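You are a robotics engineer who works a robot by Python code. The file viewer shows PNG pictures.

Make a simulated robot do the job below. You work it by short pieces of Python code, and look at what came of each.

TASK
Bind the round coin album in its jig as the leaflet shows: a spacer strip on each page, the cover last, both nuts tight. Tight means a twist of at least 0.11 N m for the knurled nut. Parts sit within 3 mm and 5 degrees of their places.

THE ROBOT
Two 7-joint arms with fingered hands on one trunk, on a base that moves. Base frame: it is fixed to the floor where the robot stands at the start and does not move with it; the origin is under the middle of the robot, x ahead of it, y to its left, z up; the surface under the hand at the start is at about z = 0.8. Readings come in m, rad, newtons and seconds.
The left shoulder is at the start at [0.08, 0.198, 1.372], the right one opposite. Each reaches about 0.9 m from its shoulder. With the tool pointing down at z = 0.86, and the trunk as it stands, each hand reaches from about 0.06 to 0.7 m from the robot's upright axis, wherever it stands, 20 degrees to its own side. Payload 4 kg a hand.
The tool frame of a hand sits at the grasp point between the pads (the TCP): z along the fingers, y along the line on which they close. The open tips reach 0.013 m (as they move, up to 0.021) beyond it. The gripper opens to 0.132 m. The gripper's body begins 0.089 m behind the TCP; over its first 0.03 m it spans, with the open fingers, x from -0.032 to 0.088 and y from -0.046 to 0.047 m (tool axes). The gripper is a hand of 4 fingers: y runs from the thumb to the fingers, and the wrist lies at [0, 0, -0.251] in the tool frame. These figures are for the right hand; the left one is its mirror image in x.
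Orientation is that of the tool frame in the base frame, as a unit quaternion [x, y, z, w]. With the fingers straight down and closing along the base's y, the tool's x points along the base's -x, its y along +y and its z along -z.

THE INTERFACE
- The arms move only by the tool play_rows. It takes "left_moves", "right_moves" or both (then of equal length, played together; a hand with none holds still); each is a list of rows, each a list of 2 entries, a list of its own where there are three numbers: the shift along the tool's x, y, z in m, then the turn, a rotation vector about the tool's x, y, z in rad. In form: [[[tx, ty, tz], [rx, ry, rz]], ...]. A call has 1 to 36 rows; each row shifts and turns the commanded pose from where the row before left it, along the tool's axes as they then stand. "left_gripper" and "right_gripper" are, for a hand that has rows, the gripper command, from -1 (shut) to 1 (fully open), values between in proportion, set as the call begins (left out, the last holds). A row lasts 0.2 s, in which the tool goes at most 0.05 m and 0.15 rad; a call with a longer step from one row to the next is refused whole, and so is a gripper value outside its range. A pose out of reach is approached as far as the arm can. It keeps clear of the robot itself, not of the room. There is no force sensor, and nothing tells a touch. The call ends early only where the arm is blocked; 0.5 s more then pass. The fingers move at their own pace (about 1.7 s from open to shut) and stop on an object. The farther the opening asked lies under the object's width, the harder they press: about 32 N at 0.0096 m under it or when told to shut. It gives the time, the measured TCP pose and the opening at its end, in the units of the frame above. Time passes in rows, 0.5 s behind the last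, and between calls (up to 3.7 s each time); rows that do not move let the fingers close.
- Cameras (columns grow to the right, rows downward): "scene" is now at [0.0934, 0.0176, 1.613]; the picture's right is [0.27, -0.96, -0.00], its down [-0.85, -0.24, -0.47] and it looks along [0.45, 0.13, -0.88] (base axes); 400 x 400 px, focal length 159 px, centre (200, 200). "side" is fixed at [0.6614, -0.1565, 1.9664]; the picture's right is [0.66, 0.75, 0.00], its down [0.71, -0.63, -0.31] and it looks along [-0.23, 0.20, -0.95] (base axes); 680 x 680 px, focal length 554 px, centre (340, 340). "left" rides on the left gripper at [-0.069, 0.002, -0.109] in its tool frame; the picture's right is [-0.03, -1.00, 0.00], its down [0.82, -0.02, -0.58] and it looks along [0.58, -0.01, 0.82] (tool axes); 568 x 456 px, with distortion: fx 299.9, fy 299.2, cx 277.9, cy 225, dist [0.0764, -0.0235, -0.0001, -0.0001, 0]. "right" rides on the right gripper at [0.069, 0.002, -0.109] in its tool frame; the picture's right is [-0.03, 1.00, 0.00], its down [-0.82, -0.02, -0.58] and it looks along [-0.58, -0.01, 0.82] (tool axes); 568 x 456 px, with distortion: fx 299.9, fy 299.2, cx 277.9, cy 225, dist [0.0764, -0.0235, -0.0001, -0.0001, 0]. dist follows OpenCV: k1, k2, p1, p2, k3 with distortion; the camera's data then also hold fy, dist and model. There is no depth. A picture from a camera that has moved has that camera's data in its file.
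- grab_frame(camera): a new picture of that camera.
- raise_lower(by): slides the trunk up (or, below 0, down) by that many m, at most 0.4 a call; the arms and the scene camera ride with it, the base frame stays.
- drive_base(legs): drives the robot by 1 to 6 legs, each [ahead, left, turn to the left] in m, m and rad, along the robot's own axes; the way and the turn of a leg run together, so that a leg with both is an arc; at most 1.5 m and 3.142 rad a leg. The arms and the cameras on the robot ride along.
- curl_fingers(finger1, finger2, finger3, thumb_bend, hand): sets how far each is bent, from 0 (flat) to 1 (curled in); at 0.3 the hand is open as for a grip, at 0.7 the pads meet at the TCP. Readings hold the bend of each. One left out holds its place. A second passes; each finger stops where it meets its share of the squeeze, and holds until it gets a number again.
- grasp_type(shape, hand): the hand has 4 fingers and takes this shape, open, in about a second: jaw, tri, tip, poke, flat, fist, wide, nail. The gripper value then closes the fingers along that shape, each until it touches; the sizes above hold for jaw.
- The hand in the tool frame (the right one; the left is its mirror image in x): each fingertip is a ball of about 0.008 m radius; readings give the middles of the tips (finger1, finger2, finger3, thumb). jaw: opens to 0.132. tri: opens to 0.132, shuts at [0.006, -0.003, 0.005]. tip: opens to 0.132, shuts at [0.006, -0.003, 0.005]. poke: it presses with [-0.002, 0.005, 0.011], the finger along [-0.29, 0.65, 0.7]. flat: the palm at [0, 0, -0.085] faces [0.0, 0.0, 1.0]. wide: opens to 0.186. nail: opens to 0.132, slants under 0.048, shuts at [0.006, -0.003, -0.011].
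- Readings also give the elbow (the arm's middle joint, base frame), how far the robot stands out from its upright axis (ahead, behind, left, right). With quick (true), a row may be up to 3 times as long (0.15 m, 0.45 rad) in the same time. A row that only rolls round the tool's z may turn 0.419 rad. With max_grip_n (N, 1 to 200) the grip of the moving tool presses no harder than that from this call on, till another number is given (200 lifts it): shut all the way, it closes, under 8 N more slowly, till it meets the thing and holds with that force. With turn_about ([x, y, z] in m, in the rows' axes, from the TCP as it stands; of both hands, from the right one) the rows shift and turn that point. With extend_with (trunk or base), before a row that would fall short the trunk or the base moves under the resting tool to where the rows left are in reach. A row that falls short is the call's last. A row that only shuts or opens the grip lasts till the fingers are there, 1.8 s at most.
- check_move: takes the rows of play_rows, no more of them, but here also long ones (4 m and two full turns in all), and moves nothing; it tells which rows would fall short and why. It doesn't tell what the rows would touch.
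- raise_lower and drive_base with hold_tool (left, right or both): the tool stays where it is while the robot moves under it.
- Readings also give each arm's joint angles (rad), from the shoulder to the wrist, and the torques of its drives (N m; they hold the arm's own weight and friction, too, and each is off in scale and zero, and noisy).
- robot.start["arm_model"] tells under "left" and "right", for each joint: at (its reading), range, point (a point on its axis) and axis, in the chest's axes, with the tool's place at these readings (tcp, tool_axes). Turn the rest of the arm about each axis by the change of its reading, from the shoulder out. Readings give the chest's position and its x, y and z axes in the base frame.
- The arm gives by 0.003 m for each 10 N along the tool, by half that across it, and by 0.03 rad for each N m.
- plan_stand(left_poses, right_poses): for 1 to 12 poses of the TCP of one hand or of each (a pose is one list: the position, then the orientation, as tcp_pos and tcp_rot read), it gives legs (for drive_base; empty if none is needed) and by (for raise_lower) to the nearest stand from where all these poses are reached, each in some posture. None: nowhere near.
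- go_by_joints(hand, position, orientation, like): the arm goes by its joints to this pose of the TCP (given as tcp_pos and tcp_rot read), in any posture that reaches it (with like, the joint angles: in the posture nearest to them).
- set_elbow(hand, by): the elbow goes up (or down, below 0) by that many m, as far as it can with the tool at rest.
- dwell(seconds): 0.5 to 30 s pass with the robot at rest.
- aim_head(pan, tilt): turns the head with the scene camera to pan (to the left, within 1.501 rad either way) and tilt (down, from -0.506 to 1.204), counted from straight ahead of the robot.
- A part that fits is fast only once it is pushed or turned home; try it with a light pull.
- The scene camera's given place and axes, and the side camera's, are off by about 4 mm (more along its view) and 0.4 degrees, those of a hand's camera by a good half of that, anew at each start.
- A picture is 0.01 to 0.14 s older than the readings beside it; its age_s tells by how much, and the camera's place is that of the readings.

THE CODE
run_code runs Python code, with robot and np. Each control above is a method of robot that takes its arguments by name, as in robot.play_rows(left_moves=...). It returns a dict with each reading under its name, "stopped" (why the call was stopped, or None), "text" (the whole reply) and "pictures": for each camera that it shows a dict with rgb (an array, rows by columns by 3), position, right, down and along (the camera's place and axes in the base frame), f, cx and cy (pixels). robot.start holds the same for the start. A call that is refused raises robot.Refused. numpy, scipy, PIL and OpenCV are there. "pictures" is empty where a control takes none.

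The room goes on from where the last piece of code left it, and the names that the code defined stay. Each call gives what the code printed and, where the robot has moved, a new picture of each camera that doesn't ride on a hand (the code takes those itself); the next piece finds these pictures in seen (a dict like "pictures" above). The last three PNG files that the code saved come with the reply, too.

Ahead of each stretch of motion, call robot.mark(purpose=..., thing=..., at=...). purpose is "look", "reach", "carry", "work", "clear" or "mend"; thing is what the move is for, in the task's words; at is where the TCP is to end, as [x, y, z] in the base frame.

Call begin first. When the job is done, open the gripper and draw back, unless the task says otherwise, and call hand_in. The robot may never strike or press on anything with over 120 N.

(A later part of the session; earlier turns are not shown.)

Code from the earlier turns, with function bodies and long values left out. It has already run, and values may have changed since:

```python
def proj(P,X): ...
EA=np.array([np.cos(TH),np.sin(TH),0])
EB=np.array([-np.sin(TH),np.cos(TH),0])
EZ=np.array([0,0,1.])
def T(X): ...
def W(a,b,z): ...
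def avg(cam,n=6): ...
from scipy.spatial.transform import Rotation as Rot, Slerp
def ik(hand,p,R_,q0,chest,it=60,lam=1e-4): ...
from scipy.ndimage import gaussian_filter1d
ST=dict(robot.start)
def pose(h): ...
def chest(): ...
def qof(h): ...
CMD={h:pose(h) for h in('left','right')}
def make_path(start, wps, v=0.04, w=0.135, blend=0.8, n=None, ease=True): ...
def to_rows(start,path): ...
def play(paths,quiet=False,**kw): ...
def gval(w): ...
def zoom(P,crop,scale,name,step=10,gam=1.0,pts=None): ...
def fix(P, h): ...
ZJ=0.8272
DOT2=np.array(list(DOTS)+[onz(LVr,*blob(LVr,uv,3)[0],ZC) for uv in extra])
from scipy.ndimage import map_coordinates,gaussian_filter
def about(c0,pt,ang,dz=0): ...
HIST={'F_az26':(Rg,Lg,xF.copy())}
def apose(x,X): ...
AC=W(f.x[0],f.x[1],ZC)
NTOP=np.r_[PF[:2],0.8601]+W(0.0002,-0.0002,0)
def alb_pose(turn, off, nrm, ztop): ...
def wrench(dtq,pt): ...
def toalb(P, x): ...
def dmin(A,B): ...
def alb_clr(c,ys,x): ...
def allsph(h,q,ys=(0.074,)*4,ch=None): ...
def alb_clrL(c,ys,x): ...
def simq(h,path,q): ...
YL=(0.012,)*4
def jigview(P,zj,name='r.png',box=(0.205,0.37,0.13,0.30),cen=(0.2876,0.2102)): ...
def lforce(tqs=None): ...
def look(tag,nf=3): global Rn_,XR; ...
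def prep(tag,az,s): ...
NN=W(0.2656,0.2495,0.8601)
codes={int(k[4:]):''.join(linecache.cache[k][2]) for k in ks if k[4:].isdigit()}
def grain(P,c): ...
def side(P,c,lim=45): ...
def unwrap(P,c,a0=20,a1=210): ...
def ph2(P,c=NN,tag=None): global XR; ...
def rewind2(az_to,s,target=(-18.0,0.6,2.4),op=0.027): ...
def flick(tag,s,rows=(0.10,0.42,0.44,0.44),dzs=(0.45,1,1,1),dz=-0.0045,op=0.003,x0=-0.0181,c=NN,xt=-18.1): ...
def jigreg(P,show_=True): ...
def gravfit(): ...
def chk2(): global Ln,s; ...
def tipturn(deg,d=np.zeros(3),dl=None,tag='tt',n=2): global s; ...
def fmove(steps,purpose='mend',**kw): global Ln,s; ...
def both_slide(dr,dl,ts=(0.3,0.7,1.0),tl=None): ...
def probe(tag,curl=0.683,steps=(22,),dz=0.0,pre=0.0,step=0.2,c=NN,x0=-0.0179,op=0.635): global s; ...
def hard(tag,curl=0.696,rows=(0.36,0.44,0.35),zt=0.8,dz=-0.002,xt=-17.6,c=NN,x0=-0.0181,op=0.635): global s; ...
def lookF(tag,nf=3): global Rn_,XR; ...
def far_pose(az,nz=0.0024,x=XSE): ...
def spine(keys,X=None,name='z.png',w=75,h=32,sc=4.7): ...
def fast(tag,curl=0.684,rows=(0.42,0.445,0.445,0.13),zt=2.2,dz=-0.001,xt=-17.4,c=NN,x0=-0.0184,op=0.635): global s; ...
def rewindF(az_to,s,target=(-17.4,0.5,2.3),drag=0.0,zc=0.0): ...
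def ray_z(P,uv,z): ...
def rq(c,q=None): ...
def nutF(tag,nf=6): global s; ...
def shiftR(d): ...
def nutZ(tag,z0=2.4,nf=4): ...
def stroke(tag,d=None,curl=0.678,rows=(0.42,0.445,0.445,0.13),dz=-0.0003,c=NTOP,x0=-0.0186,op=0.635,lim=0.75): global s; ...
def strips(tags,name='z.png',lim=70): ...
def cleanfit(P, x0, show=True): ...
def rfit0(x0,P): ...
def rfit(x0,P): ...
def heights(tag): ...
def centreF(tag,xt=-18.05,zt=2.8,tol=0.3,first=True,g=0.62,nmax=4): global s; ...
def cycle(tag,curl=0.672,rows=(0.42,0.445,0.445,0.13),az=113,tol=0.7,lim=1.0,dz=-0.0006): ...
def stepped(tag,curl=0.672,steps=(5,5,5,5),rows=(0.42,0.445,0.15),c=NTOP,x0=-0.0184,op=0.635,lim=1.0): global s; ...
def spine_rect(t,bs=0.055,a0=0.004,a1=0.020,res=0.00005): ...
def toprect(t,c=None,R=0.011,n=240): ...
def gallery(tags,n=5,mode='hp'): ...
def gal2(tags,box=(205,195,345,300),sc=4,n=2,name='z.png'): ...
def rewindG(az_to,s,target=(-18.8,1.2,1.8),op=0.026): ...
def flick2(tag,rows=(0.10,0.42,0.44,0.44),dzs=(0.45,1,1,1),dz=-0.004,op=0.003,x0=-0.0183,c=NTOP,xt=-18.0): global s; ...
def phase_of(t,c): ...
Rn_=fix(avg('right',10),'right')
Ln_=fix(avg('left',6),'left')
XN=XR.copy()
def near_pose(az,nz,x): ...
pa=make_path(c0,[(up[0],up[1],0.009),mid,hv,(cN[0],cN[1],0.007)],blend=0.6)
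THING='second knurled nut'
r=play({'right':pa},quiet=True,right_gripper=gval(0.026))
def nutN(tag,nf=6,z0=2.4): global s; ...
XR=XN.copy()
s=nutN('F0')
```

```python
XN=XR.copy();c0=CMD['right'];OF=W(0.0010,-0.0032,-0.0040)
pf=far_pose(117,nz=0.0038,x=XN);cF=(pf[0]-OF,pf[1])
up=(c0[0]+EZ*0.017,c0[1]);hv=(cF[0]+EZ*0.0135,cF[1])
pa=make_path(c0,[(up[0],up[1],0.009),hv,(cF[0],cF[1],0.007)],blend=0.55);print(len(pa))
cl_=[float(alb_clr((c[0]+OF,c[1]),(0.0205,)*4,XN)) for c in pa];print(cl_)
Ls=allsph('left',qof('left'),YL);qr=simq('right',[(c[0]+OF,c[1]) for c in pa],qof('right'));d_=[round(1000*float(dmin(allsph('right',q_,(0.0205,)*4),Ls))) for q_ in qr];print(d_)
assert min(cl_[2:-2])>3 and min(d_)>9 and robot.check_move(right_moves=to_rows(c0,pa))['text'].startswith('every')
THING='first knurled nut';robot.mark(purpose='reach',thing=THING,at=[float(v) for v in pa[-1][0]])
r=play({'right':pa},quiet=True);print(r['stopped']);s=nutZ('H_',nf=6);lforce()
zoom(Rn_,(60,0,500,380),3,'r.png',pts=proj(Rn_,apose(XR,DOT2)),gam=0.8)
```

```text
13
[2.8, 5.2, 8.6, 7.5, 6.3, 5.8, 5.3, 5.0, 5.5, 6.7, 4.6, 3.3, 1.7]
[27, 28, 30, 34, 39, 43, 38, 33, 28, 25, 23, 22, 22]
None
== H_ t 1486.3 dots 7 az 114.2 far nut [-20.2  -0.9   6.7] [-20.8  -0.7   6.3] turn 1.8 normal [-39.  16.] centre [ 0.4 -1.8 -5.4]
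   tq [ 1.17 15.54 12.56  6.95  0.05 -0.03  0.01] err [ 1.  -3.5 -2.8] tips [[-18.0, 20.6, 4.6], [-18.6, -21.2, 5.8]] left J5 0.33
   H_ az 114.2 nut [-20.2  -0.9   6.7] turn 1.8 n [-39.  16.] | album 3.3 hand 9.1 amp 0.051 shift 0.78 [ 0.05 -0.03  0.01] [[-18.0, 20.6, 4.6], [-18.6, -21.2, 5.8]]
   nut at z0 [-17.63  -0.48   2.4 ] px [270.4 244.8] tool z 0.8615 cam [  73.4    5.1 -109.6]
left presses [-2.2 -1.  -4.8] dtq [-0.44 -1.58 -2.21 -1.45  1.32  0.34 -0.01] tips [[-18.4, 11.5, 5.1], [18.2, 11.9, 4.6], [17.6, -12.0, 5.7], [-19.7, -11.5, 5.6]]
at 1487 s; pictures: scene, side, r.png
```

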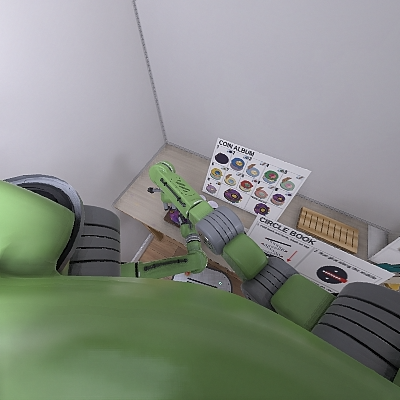

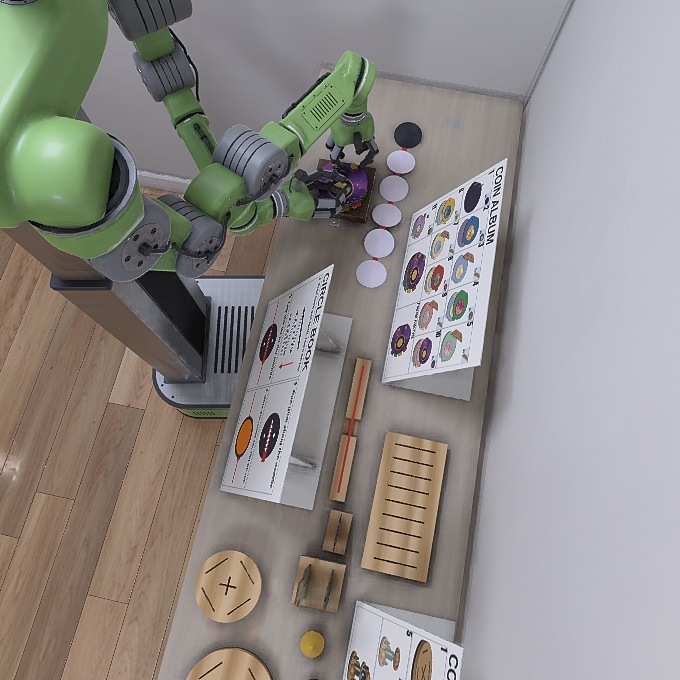

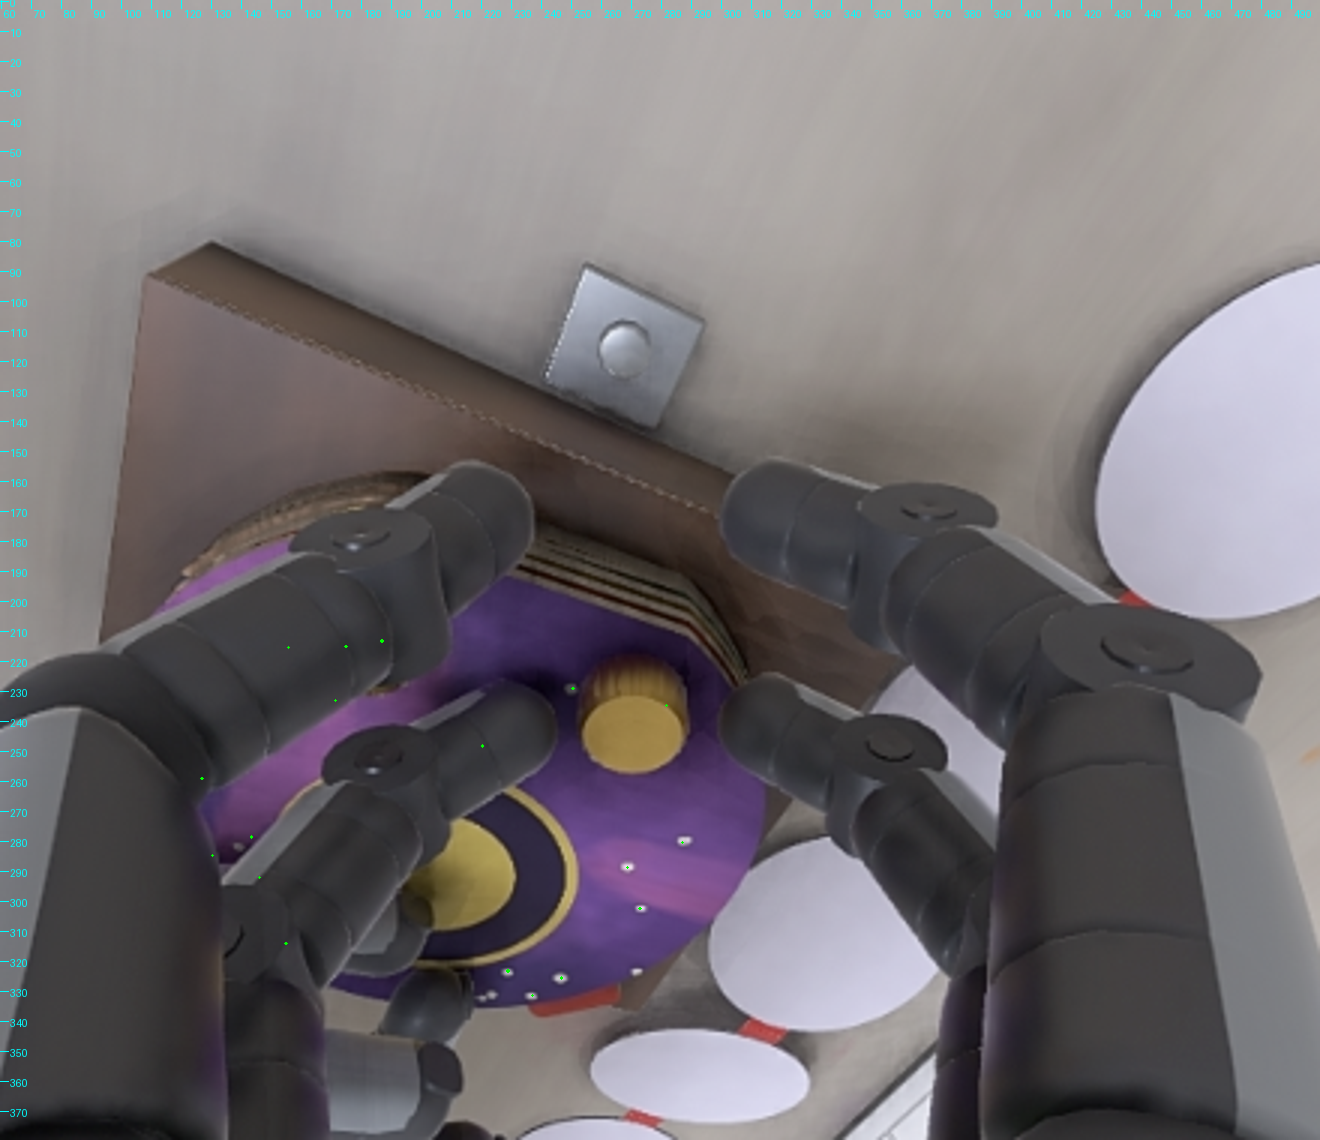

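```python
XR=cleanfit(Rn_,np.r_[alb_pose(2.2,(0,0),(2,5),0.8585)[:6],np.zeros(6)])
def rfit(x0,P):
    best=None
    for xs in (x0,)+tuple(np.r_[alb_pose(t,(0,0),(2,5),0.8585)[:6],np.zeros(6)] for t in (0,)):
        try:
            x,n=rfit0(xs,P);nn=T(Rot.from_rotvec(x[:3]).apply(EZ))[:2]
            if np.abs(nn).max()>0.015:
                c=apose(x,NTOP);Ra=Rot.from_rotvec(x[:3]).as_matrix();t=np.degrees(np.arctan2((Ra@EA)@EB,(Ra@EA)@EA));y=np.r_[alb_pose(t,(0,0),(2,5),0.8585)[:6],np.zeros(6)]
                u=c-P['position'];c=P['position']+u*(0.8585-P['position'][2])/u[2];y[3:6]+=c-apose(y,NTOP);x=y
            x=cleanfit(P,x,show=False);return x,n
        except Exception as e: best=e
    return rfit0(x0,P)
s=nutZ('H_',nf=8)
```

```text
dots 8 of 13 rms 0.16 nuts [[0.3, -40.2, 2.0], [-17.3, -0.3, 2.6]] centre [0.2867 0.2114 0.8478] normal [2. 3.] turn 1.9
== H_ t 1486.3 dots 8 az 114.2 far nut [-17.3  -0.3   2.6] [-17.6  -0.5   2.3] turn 1.9 normal [2. 3.] centre [-0.8  1.2 -1. ]
   tq [ 1.17 15.54 12.56  6.95  0.05 -0.03  0.01] err [ 1.  -3.5 -2.8] tips [[-18.0, 20.6, 4.6], [-18.6, -21.2, 5.8]] left J5 0.33
   H_ az 114.2 nut [-17.3  -0.3   2.6] turn 1.9 n [2. 3.] | album 1.3 hand 7.1 amp 0.050 shift 0.43 [ 0.05 -0.03  0.01] [[-18.0, 20.6, 4.6], [-18.6, -21.2, 5.8]]
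   nut at z0 [-17.63  -0.47   2.4 ] px [270.5 244.8] tool z 0.8615 cam [  73.4    5.1 -109.6]
at 1487 s; pictures: none, as the robot has not moved
```

```python
flick2('H',rows=(0.10,0.42,0.44,0.36),dz=-0.004,x0=-0.0178,c=NTOP,xt=-16.9)
gal2(['He','Ho'],name='c.png');zoom(Rn_,(60,0,500,380),3,'r.png',pts=proj(Rn_,apose(XR,DOT2)),gam=0.8)
```

```text
end (1488.4, [1.72, -1.05, 0.14], [[-18.2, 8.0, 3.2], [-18.0, -5.2, 2.2]], 0.25) 
open (1489.4, [1.43, 0.62, 0.07], [[-18.4, 21.0, 4.8], [-18.4, -5.1, -2.1]], 0.24)
not free
load after opening: left hand lifted
   He az 37.1 nut [-22.6  -1.9   2.6] turn 3.3 n [-0.  2.] | album 2.2 hand 10.1 amp 0.040 shift 0.79 [1.8  0.85 0.07] [[-18.4, 21.0, 4.8], [-18.4, -5.1, -2.1]]
== Ho t 1490.2 dots 7 az 36.8 far nut [-19.3  -2.9   1.3] [-19.6  -2.6   1.1] turn 3.3 normal [2. 4.] centre [ 1.7  1.1 -1.7]
   tq [-2.04 12.98  9.84  4.92  1.8   0.85  0.07] err [ 4.4 -4.8 -0.1] tips [[-18.4, 21.0, 4.8], [-18.4, -5.1, -2.1]] left J5 -1.12
   Ho az 36.8 nut [-19.3  -2.9   1.3] turn 3.3 n [2. 4.] | album 2.5 hand 10.7 amp 0.048 shift 0.52 [1.8  0.85 0.07] [[-18.4, 21.0, 4.8], [-18.4, -5.1, -2.1]]
   nut at z0 [-20.71  -2.64   2.4 ] px [266.3 249.8] tool z 0.8599 cam [  73.4    5.1 -109.6]
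at 1490 s; pictures: scene, side, c.png, r.png
```

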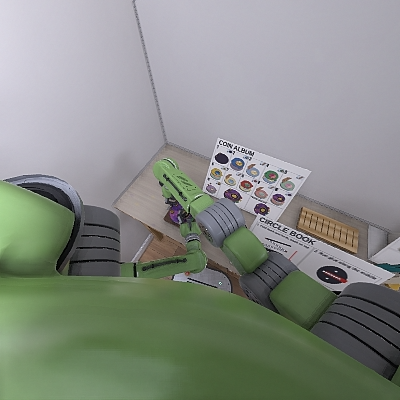

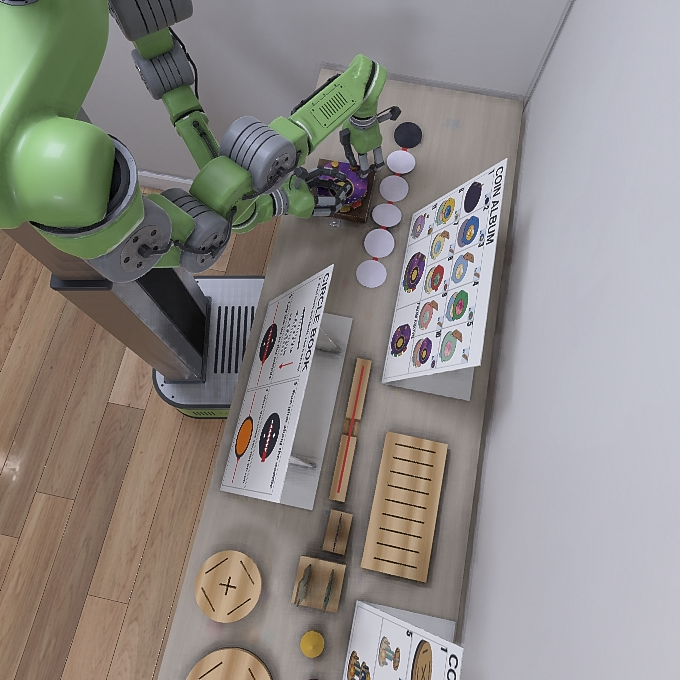

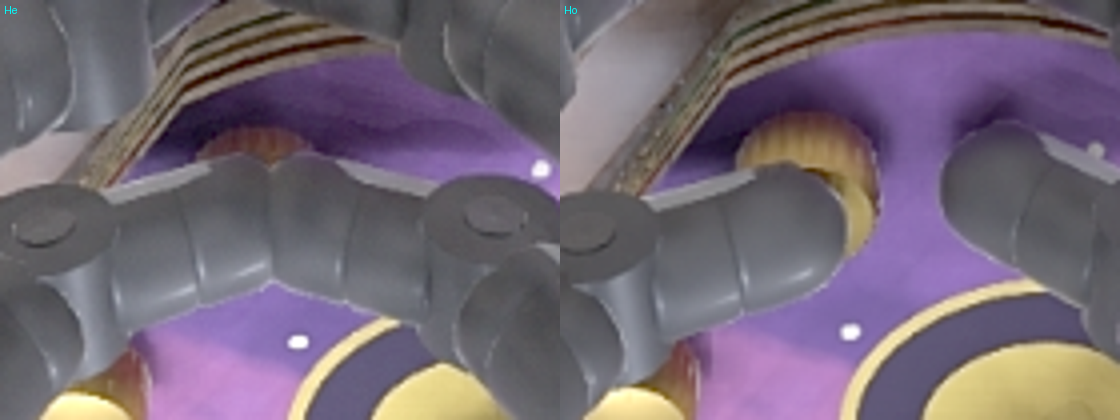

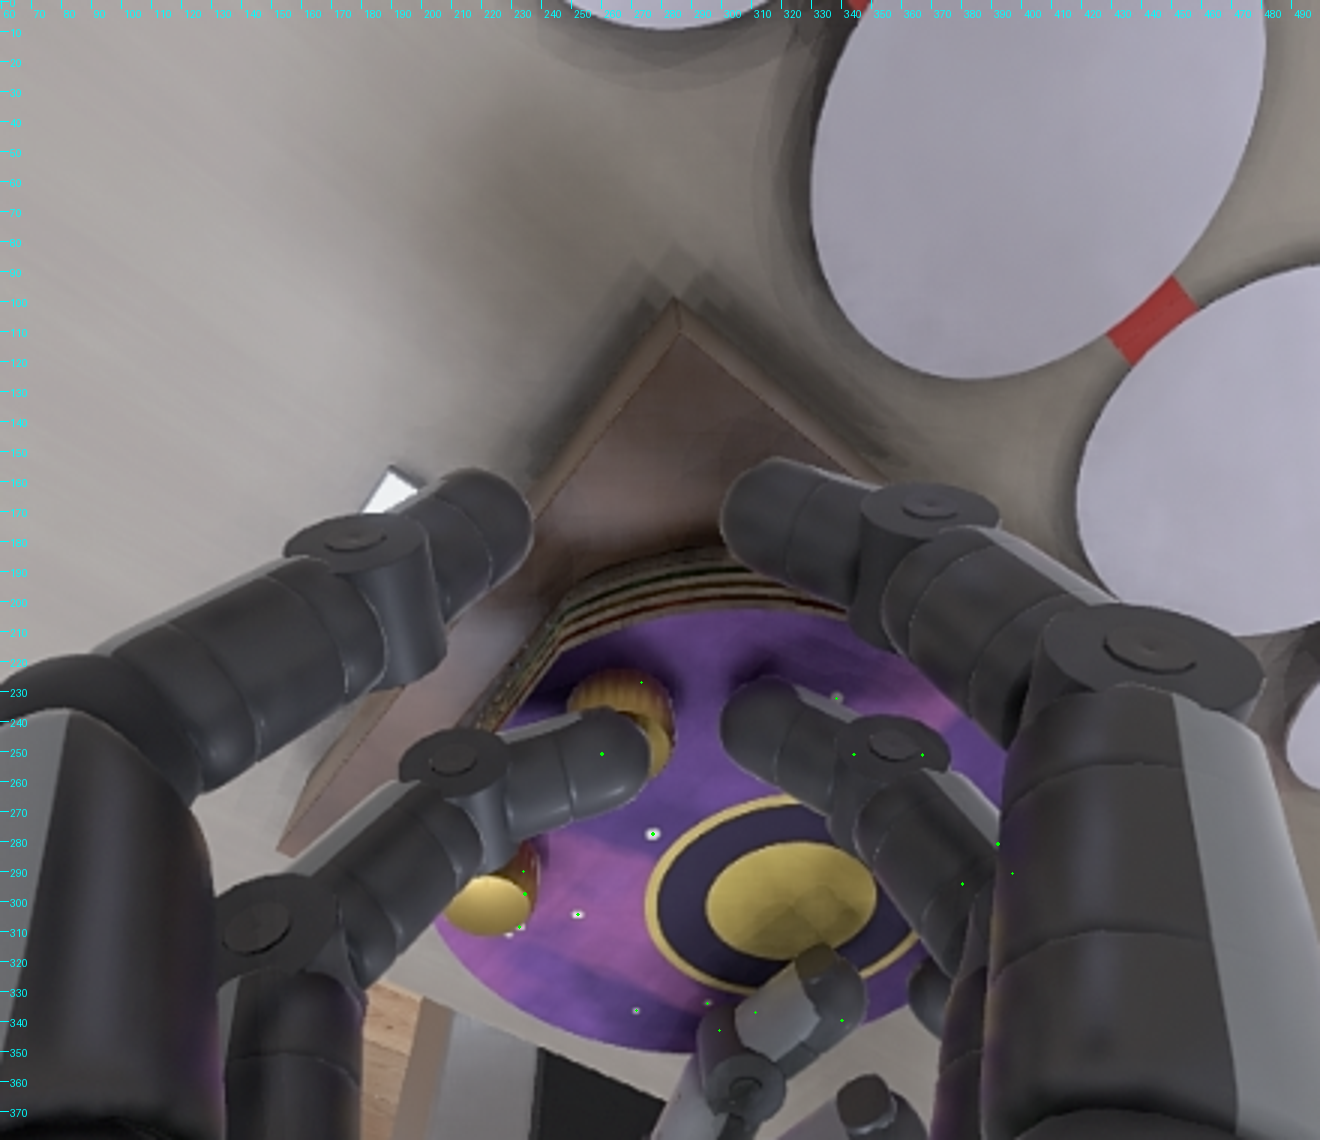

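```python
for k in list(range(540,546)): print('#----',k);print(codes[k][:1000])
print(ST['right_bend'],np.round(1000*np.array(ST['right_fingertips']),1).tolist())
```

```text
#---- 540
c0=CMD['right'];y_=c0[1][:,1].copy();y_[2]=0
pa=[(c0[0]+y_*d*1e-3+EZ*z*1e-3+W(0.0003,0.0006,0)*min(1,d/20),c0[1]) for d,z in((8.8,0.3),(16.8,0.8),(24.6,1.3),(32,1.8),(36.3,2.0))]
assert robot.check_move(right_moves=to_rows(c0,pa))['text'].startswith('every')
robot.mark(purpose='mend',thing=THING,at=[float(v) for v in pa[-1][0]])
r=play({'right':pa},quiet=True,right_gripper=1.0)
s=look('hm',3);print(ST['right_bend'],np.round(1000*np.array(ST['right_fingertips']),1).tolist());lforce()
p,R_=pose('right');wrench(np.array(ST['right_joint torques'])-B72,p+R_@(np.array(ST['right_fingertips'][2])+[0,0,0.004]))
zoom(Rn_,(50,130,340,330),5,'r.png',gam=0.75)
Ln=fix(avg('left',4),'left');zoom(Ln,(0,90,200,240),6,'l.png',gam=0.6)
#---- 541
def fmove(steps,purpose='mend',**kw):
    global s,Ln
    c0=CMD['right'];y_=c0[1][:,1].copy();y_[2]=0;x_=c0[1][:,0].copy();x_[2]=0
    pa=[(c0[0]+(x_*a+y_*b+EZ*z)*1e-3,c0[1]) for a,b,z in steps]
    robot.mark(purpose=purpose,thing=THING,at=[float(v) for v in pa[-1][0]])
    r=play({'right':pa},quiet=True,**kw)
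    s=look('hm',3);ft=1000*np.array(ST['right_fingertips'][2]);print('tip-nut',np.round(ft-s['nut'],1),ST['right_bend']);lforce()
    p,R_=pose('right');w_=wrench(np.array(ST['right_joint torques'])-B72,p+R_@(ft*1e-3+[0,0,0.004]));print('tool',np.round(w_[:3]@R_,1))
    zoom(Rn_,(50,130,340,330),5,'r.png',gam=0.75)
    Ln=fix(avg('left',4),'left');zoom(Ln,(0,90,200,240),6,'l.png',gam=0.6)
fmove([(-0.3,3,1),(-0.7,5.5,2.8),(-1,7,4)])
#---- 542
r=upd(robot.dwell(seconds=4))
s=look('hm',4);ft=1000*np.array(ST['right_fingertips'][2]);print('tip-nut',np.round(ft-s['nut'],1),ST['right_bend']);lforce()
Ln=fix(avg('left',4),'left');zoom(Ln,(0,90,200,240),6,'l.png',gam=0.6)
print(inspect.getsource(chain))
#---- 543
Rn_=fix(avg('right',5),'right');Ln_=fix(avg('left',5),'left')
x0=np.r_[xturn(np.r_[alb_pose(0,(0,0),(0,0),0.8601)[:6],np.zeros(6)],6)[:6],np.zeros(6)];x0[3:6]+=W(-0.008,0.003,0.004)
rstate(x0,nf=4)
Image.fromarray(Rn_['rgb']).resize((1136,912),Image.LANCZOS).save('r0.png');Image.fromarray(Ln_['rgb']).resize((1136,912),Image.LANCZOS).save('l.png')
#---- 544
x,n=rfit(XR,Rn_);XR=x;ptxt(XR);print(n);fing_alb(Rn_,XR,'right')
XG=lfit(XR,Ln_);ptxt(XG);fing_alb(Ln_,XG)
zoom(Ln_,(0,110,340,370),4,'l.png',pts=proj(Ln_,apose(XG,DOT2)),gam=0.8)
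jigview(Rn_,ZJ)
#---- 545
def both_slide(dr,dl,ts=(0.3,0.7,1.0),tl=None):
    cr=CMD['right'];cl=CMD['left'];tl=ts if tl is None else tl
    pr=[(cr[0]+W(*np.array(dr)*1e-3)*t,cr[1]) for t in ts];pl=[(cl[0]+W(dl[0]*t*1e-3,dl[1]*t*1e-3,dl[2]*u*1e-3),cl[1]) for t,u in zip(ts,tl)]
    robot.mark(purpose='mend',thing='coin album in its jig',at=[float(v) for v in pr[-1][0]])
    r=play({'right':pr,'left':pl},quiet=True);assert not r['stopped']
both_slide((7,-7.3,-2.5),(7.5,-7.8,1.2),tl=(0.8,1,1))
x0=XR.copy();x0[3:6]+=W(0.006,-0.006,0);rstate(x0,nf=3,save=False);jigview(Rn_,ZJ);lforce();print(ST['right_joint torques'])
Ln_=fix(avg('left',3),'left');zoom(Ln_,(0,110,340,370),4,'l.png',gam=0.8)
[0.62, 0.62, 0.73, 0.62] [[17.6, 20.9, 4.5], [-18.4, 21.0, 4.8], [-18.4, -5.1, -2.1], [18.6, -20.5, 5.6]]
at 1490 s; pictures: none, as the robot has not moved
```

```python
ch=chest();pr_=pose('right');y_=pr_[1][:,1].copy();y_[2]=0;x_=pr_[1][:,0].copy();x_[2]=0
RS=[]
for dy,dz,ys in((0,0,(0.021,0.021,0.005,0.021)),(0.016,0.007,(0.021,)*4),(0.016,0.02,(0.021,)*4),(0.034,0.007,(0.021,0.021,0.039,0.021))):
    c=(pr_[0]+y_*dy+EZ*dz,pr_[1]);RS.append(allsph('right',ik('right',*c,qof('right'),ch)[0],ys))
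RL=CMD['left'][1];print(T(CMD['left'][0]),T(pose('left')[0]))
for a,b in ((0.295,0.1725),(0.29,0.185),(0.285,0.195),(0.28,0.2),(0.275,0.205),(0.28,0.21),(0.285,0.205),(0.27,0.2),(0.29,0.195)):
    cL=(W(a,b,0.873),RL);ql=ik('left',*cL,qof('left'),ch)[0];L2=allsph('left',ql,YL);tp=1000*T(cL[0]+np.array([[0.018,0.012,0.005],[0.018,-0.012,0.005]])@RL.T-AC)
    print((a,b),'tips',np.round(tp[:,:2]).tolist(),'rho %.0f'%(60+tp[:,:2].mean(0)@[0.49,0.87]),'clr',[round(1000*float(dmin(A,L2))) for A in RS],'nuts',alb_clrL((cL[0]+EZ*0.0,RL),YL,XR),alb_clrL((cL[0]+EZ*0.008,RL),YL,XR))
```

```text
[0.295  0.1725 0.881 ] [0.2936 0.1726 0.8807]
(0.295, 0.1725) tips [[-1.0, -29.0], [14.0, -48.0]] rho 30 clr [33, 34, 35, 35] nuts -1.0 7.0
(0.29, 0.185) tips [[-6.0, -16.0], [9.0, -35.0]] rho 38 clr [30, 30, 30, 35] nuts -0.9 7.1
(0.285, 0.195) tips [[-11.0, -6.0], [4.0, -25.0]] rho 45 clr [27, 30, 29, 34] nuts -0.9 7.1
(0.28, 0.2) tips [[-16.0, -1.0], [-1.0, -20.0]] rho 46 clr [28, 33, 31, 31] nuts -0.9 7.1
(0.275, 0.205) tips [[-21.0, 4.0], [-6.0, -15.0]] rho 48 clr [31, 31, 30, 29] nuts -0.9 7.1
(0.28, 0.21) tips [[-16.0, 9.0], [-1.0, -10.0]] rho 55 clr [24, 25, 23, 22] nuts -0.9 7.1
(0.285, 0.205) tips [[-11.0, 4.0], [4.0, -15.0]] rho 53 clr [21, 27, 24, 24] nuts -0.9 7.1
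(0.27, 0.2) tips [[-26.0, -1.0], [-11.0, -20.0]] rho 42 clr [37, 38, 37, 36] nuts -0.9 7.1
(0.29, 0.195) tips [[-6.0, -6.0], [9.0, -25.0]] rho 47 clr [23, 25, 25, 32] nuts -0.9 7.1
at 1490 s; pictures: none, as the robot has not moved
```

```python
cl=CMD['left'];LC=(W(0.284,0.206,0.868),cl[1])
pl=make_path(cl,[(LC[0]+EZ*0.014,cl[1],0.014),(LC[0],cl[1],0.005)],blend=0.5);print(len(pl),[float(alb_clrL(c,YL,XR)) for c in pl])
assert robot.check_move(left_moves=to_rows(cl,pl))['text'].startswith('every')
robot.mark(purpose='mend',thing='coin album (hold it down in its jig)',at=[float(v) for v in LC[0]])
r=play({'left':pl},quiet=True);print(r['stopped']);lforce()
B37=np.array([1.3,15.8,11.9,6.7,0.0,-0.08,-0.05])
def hook(tag):
    global s,Ln_
    s=nutZ(tag,nf=3);ft=1000*np.array(ST['right_fingertips'][2]);print('tip',np.round(ft,1),'tip-nut',np.round(ft-s['nut'],1),ST['right_bend']);lforce()
    p,R_=pose('right');w_=wrench(np.array(ST['right_joint torques'])-B37,p+R_@(ft*1e-3+[0,0,0.004]));print('tool',np.round(w_[:3]@R_,1))
    zoom(Rn_,(110,130,400,360),4,'r.png',gam=0.7,pts=proj(Rn_,apose(XR,DOT2)))
    Ln_=fix(avg('left',4),'left');zoom(Ln_,(100,70,340,270),5,'l.png',gam=0.6)
hook('I0')
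```

```text
7 [7.2, 7.5, 7.7, 4.9, 0.1, -4.3, -5.9]
None
left presses [ -5.4  -3.8 -10.7] dtq [-0.8  -3.53 -5.15 -3.36  2.94  0.43  0.04] tips [[-18.4, 11.5, 5.1], [17.7, 12.2, 5.3], [17.6, -12.0, 5.7], [-19.7, -11.5, 5.6]]
== I0 t 1491.9 dots 5 az 37.7 far nut [-17.7   0.1   0.6] [-17.9   0.3   0.5] turn 2.4 normal [2. 7.] centre [ 1.7 -0.2 -1.7]
   tq [ 0.55 13.72 10.15  5.    0.37 -0.31  0.03] err [ 0.8 -3.3 -1.4] tips [[-18.5, 21.4, 4.3], [-18.1, -22.1, 5.5]] left J5 1.95
   I0 az 37.7 nut [-17.7   0.1   0.6] turn 2.4 n [2. 7.] | album 5.3 hand 12.7 amp 0.026 shift 0.37 [ 0.37 -0.31  0.03] [[-18.5, 21.4, 4.3], [-18.1, -22.1, 5.5]]
   nut at z0 [-19.5    0.24   2.4 ] px [272.1 247.8] tool z 0.8589 cam [  73.4    5.1 -109.6]
tip [-18.1 -22.1   5.5] tip-nut [ -0.3 -22.3   5. ] [0.62, 0.63, 0.61, 0.62]
left presses [ -5.4  -3.8 -10.7] dtq [-0.8  -3.53 -5.15 -3.36  2.94  0.43  0.04] tips [[-18.4, 11.5, 5.1], [17.7, 12.2, 5.3], [17.6, -12.0, 5.7], [-19.7, -11.5, 5.6]]
hand presses with (a,b,z) N [-2.4 -1.3 -2.5] twist cw 0.130 resid [ 0.06  0.35  0.15 -0.21 -0.    0.01 -0.  ]
tool [-2.7 -0.6  2.4]
at 1494 s; pictures: scene, side, r.png, l.png
```

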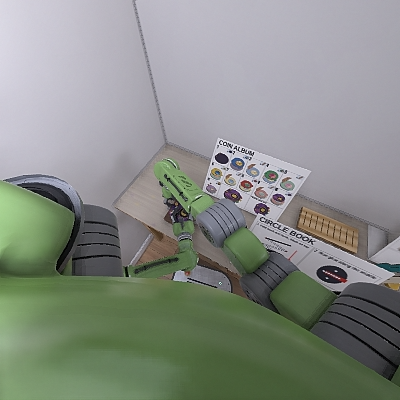

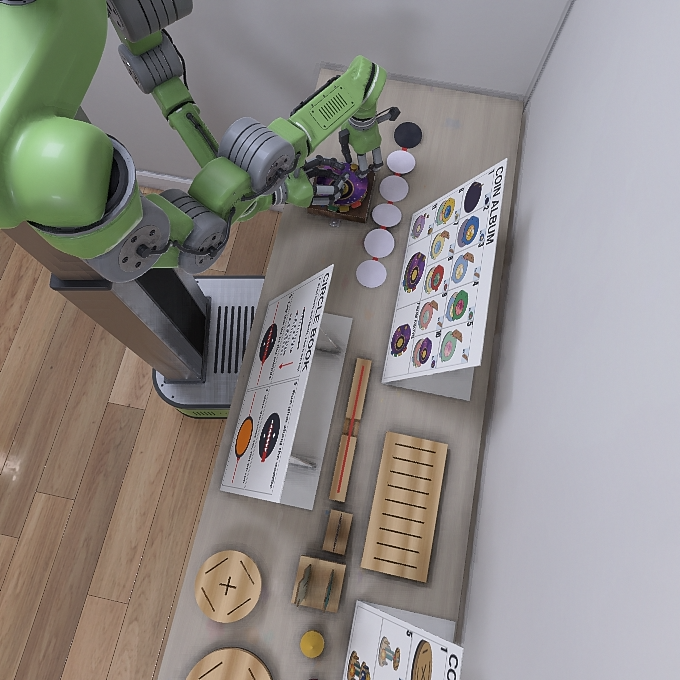

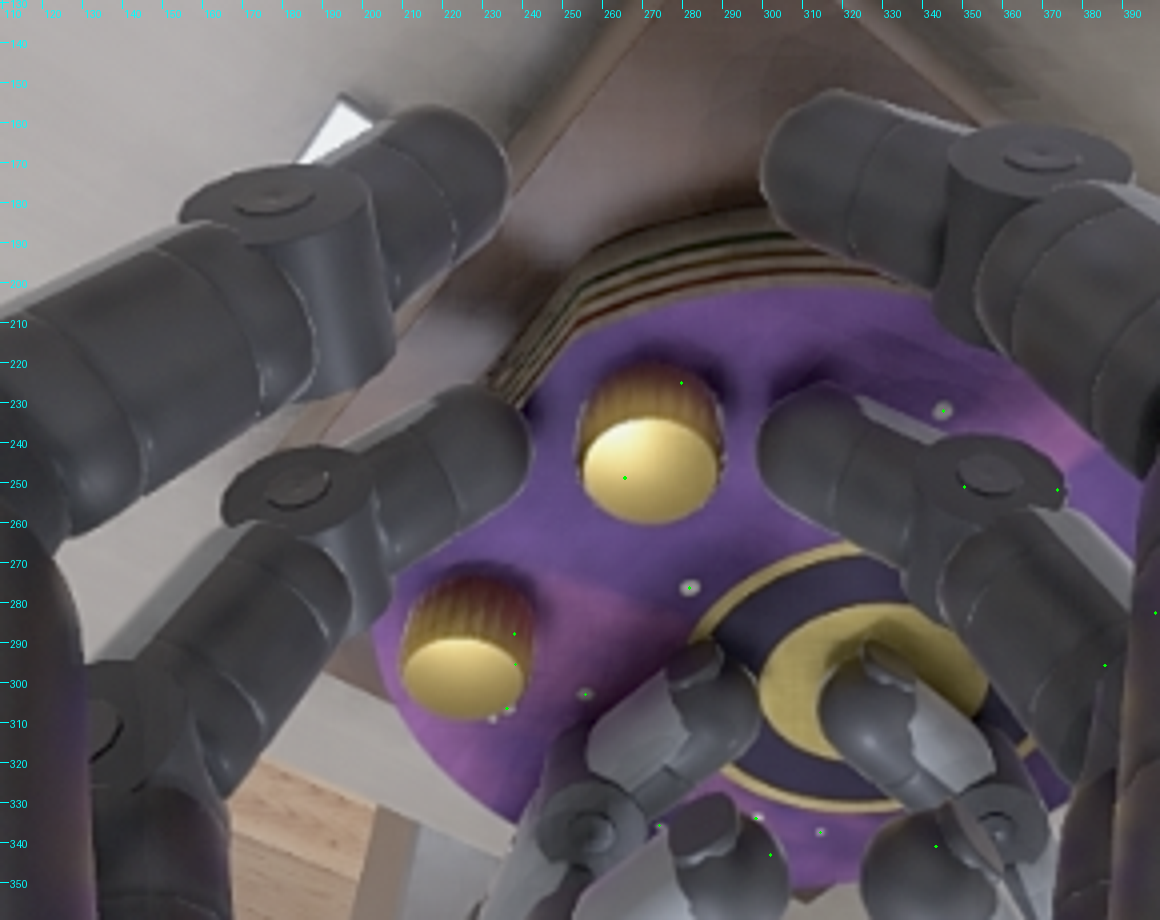

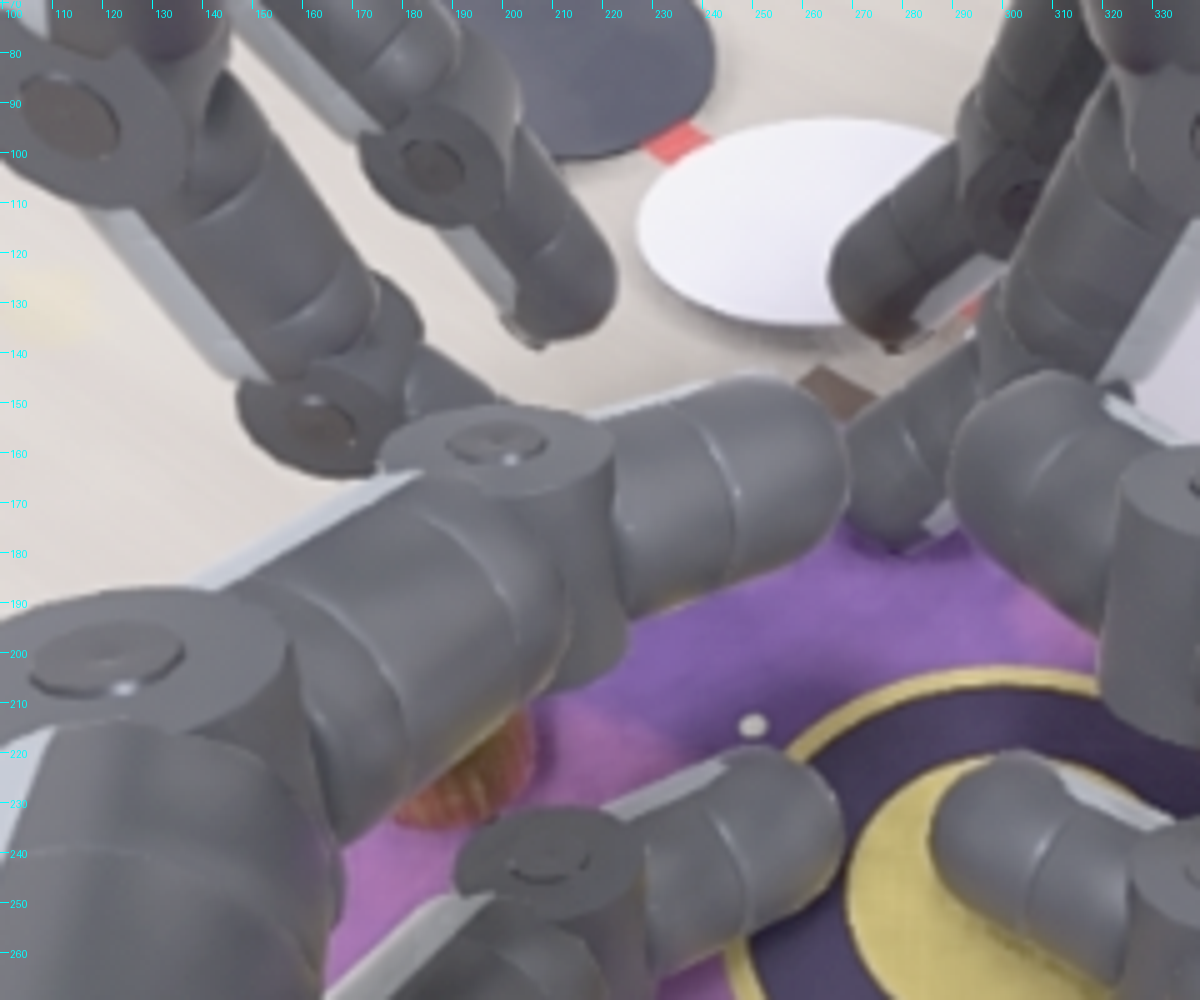

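```python
Rn_=fix(avg('right',8),'right');XR=cleanfit(Rn_,XR);Pg=toalb(Rn_,XR)
def edge_pts(P,z,kind,val,rng,half=0.004):
    # jig edge (dark wood against the light table or the lit side) along a or b
    out=[]
    for t in np.linspace(*rng,25):
        u=np.arange(-half,half,0.00005);X=AC*[1,1,0]+z*EZ+((val+u)[:,None]*EA+t*EB if kind=='a' else t*EA+(val+u)[:,None]*EB);uv=proj(P,X)
        v=map_coordinates(P['rgb'].astype(float).sum(2),[uv[:,1],uv[:,0]],order=3);g=np.abs(gaussian_filter1d(v,5,order=1));i=g.argmax();out.append((t,val+u[i],g[i]))
    return np.array(out)
jigview(Pg,AC[2]-0.0215,box=(0.20,0.375,0.125,0.30))
print(ZJ,AC)
```

```text
dots 5 of 7 rms 0.09 nuts [[-50.9, -26.2, 0.4], [-16.3, 0.4, 1.0]] centre [0.2892 0.2101 0.8471] normal [1. 6.] turn 2.5
0.8272 [0.1039 0.3407 0.8488]
at 1499 s; pictures: r.png
```

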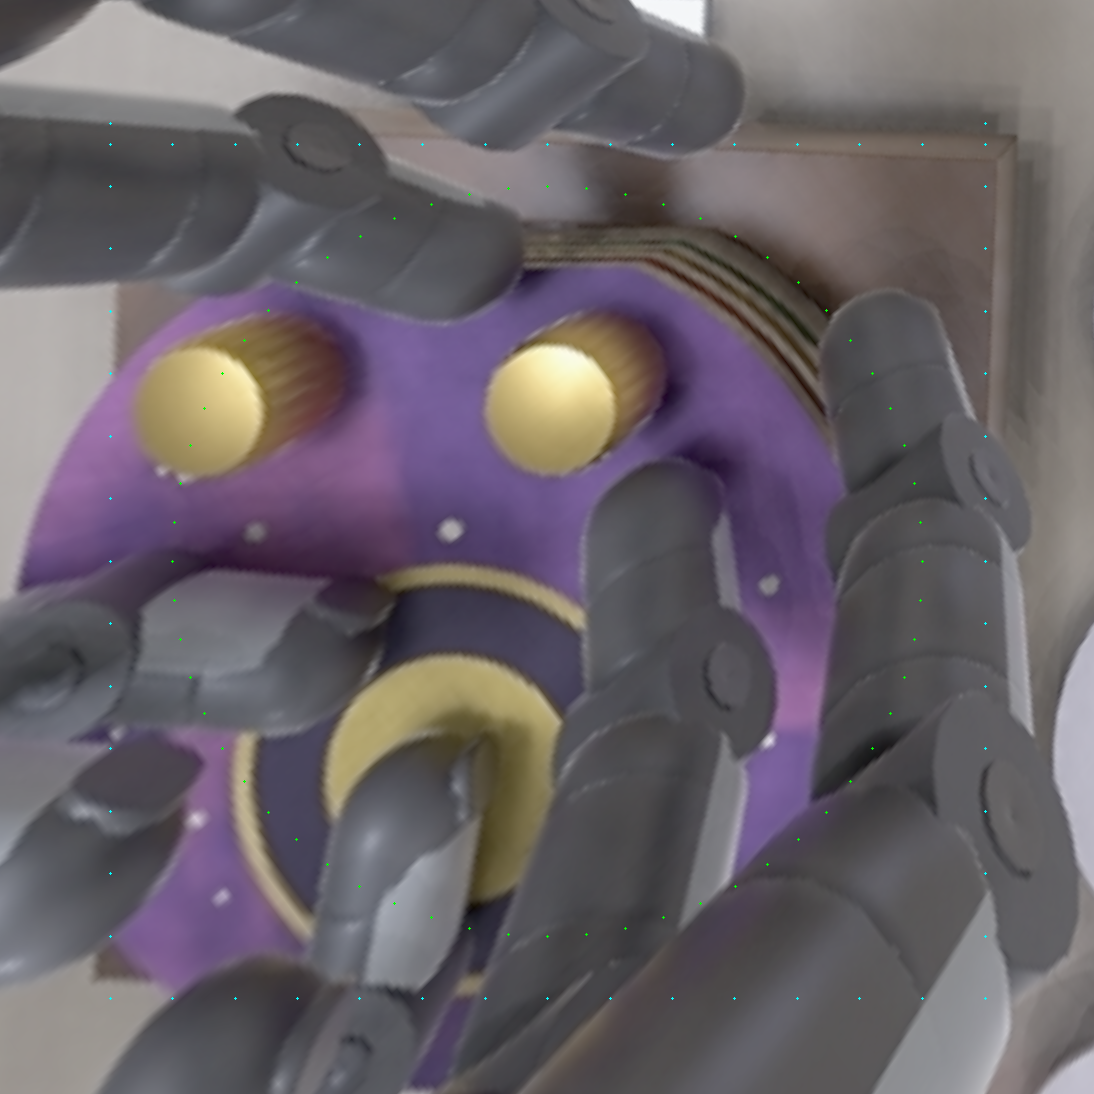

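```python
c0=CMD['right'];cl=CMD['left'];cen=apose(XR,AC)-W(0.001,-0.003,0)
pr=[about(c0,cen,np.radians(a),0) for a in (0.0,1.2,2.8,3.6)];pl=[(cl[0]+EZ*z,cl[1]) for z in (0.003,0.005,0.005,0.005)]
robot.mark(purpose='work',thing='coin album (square it in its jig)',at=[float(v) for v in pr[-1][0]])
r=play({'right':pr,'left':pl},quiet=True);print(r['stopped']);lforce()
s=nutZ('J0',nf=6);Pg=toalb(Rn_,XR);jigview(Pg,AC[2]-0.0215,box=(0.20,0.375,0.125,0.30))
```

```text
None
left presses [-3.6 -1.4 -1. ] dtq [-0.65 -1.81 -2.09 -0.67  0.59  0.26 -0.02] tips [[-18.4, 11.5, 5.1], [17.7, 12.2, 5.3], [17.6, -12.0, 5.7], [-19.7, -11.5, 5.6]]
== J0 t 1500.5 dots 6 az 34.6 far nut [-18.8  -3.1   0.3] [-19.1  -2.7   0. ] turn 2.4 normal [4. 7.] centre [ 1.3 -0.2 -1.8]
   tq [ 0.18 13.42  9.48  4.69  0.44 -0.15  0.02] err [ 2.  -4.  -1.3] tips [[-17.8, 19.6, 5.0], [-17.5, -23.1, 6.2]] left J5 -0.4
   J0 az 34.6 nut [-18.8  -3.1   0.3] turn 2.4 n [4. 7.] | album 4.8 hand 0.3 amp 0.030 shift 0.61 [ 0.44 -0.15  0.02] [[-17.8, 19.6, 5.0], [-17.5, -23.1, 6.2]]
   nut at z0 [-21.05  -2.82   2.4 ] px [265.9 250.4] tool z 0.8585 cam [  73.4    5.1 -109.6]
at 1502 s; pictures: scene, side, r.png
```

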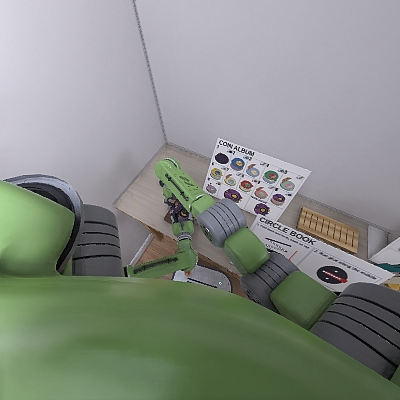

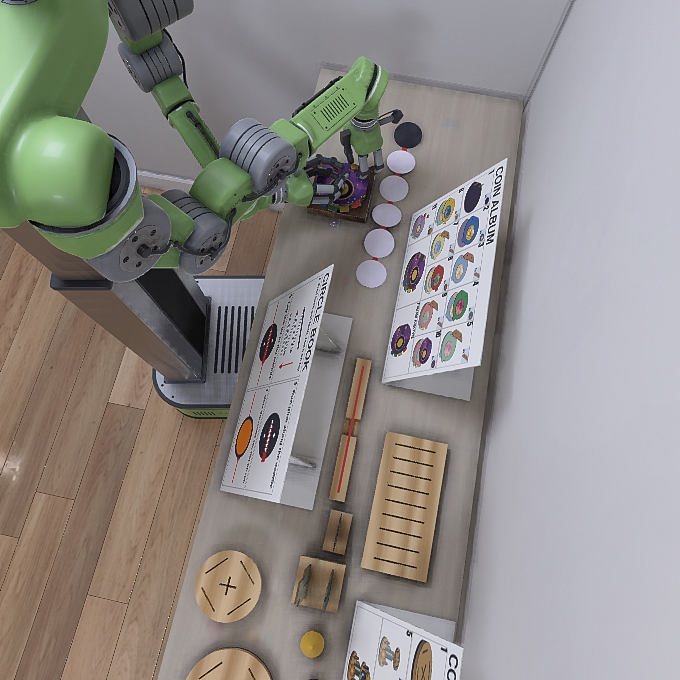

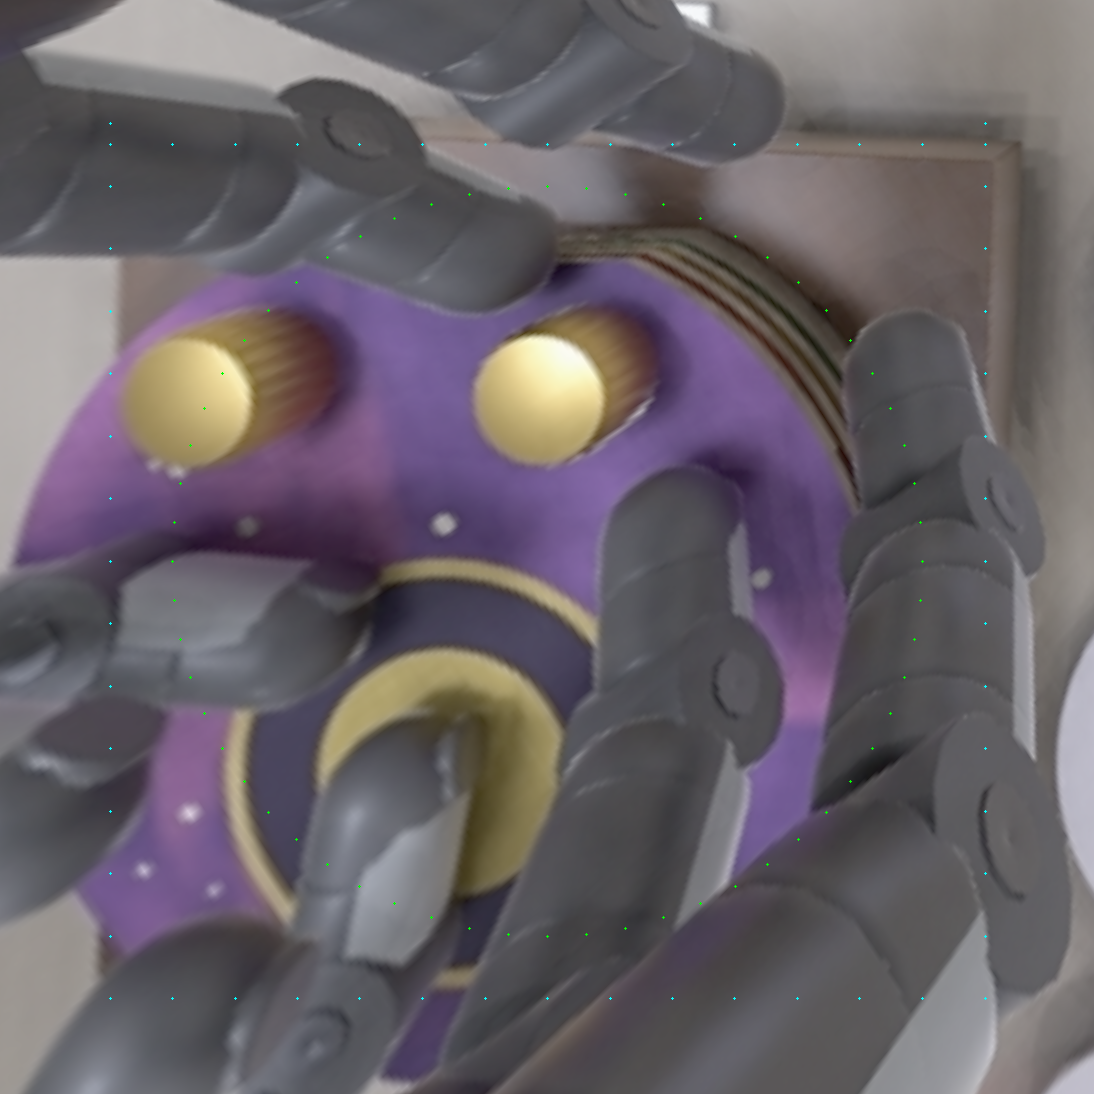

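```python
c0=CMD['right'];cl=CMD['left'];y_=c0[1][:,1].copy();y_[2]=0;x_=c0[1][:,0].copy();x_[2]=0
pr=[(c0[0]+(x_*a+y_*b+EZ*z)*1e-3,c0[1]) for a,b,z in ((-1.2,1.0,2.2),(-2.6,3.2,3.4),(-2.2,5.0,3.4),(-1.8,5.9,3.4))]
robot.mark(purpose='work',thing='coin album (square it in its jig)',at=[float(v) for v in pr[-1][0]])
r=play({'right':pr},quiet=True);print(r['stopped']);lforce()
s=nutZ('J1',nf=6);Pg=toalb(Rn_,XR);jigview(Pg,AC[2]-0.0215,box=(0.20,0.375,0.125,0.30))
```

```text
None
left presses [-2.9 -1.5 -2.6] dtq [-0.59 -1.98 -2.23 -1.01  0.88  0.19 -0.04] tips [[-18.4, 11.5, 5.1], [17.7, 12.2, 5.3], [17.6, -12.0, 5.7], [-19.7, -11.5, 5.6]]
== J1 t 1502.8 dots 7 az 33.1 far nut [-17.4  -7.5   1.7] [-17.8  -7.2   1.4] turn 3.4 normal [-0.  5.] centre [ 2.3 -0.3 -1.4]
   tq [ 1.37 12.68 10.02  4.68 -0.15 -1.22 -0.21] err [ 1.3 -1.8 -4.4] tips [[-17.8, 19.6, 5.0], [-18.3, -26.6, 6.6]] left J5 -0.11
   J1 az 33.1 nut [-17.4  -7.5   1.7] turn 3.4 n [-0.  5.] | album 4.6 hand 1.5 amp 0.022 shift 0.62 [-0.15 -1.22 -0.21] [[-17.8, 19.6, 5.0], [-18.3, -26.6, 6.6]]
   nut at z0 [-18.62  -7.33   2.4 ] px [256.3 246.7] tool z 0.8605 cam [  73.4    5.1 -109.6]
at 1504 s; pictures: scene, side, r.png
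```

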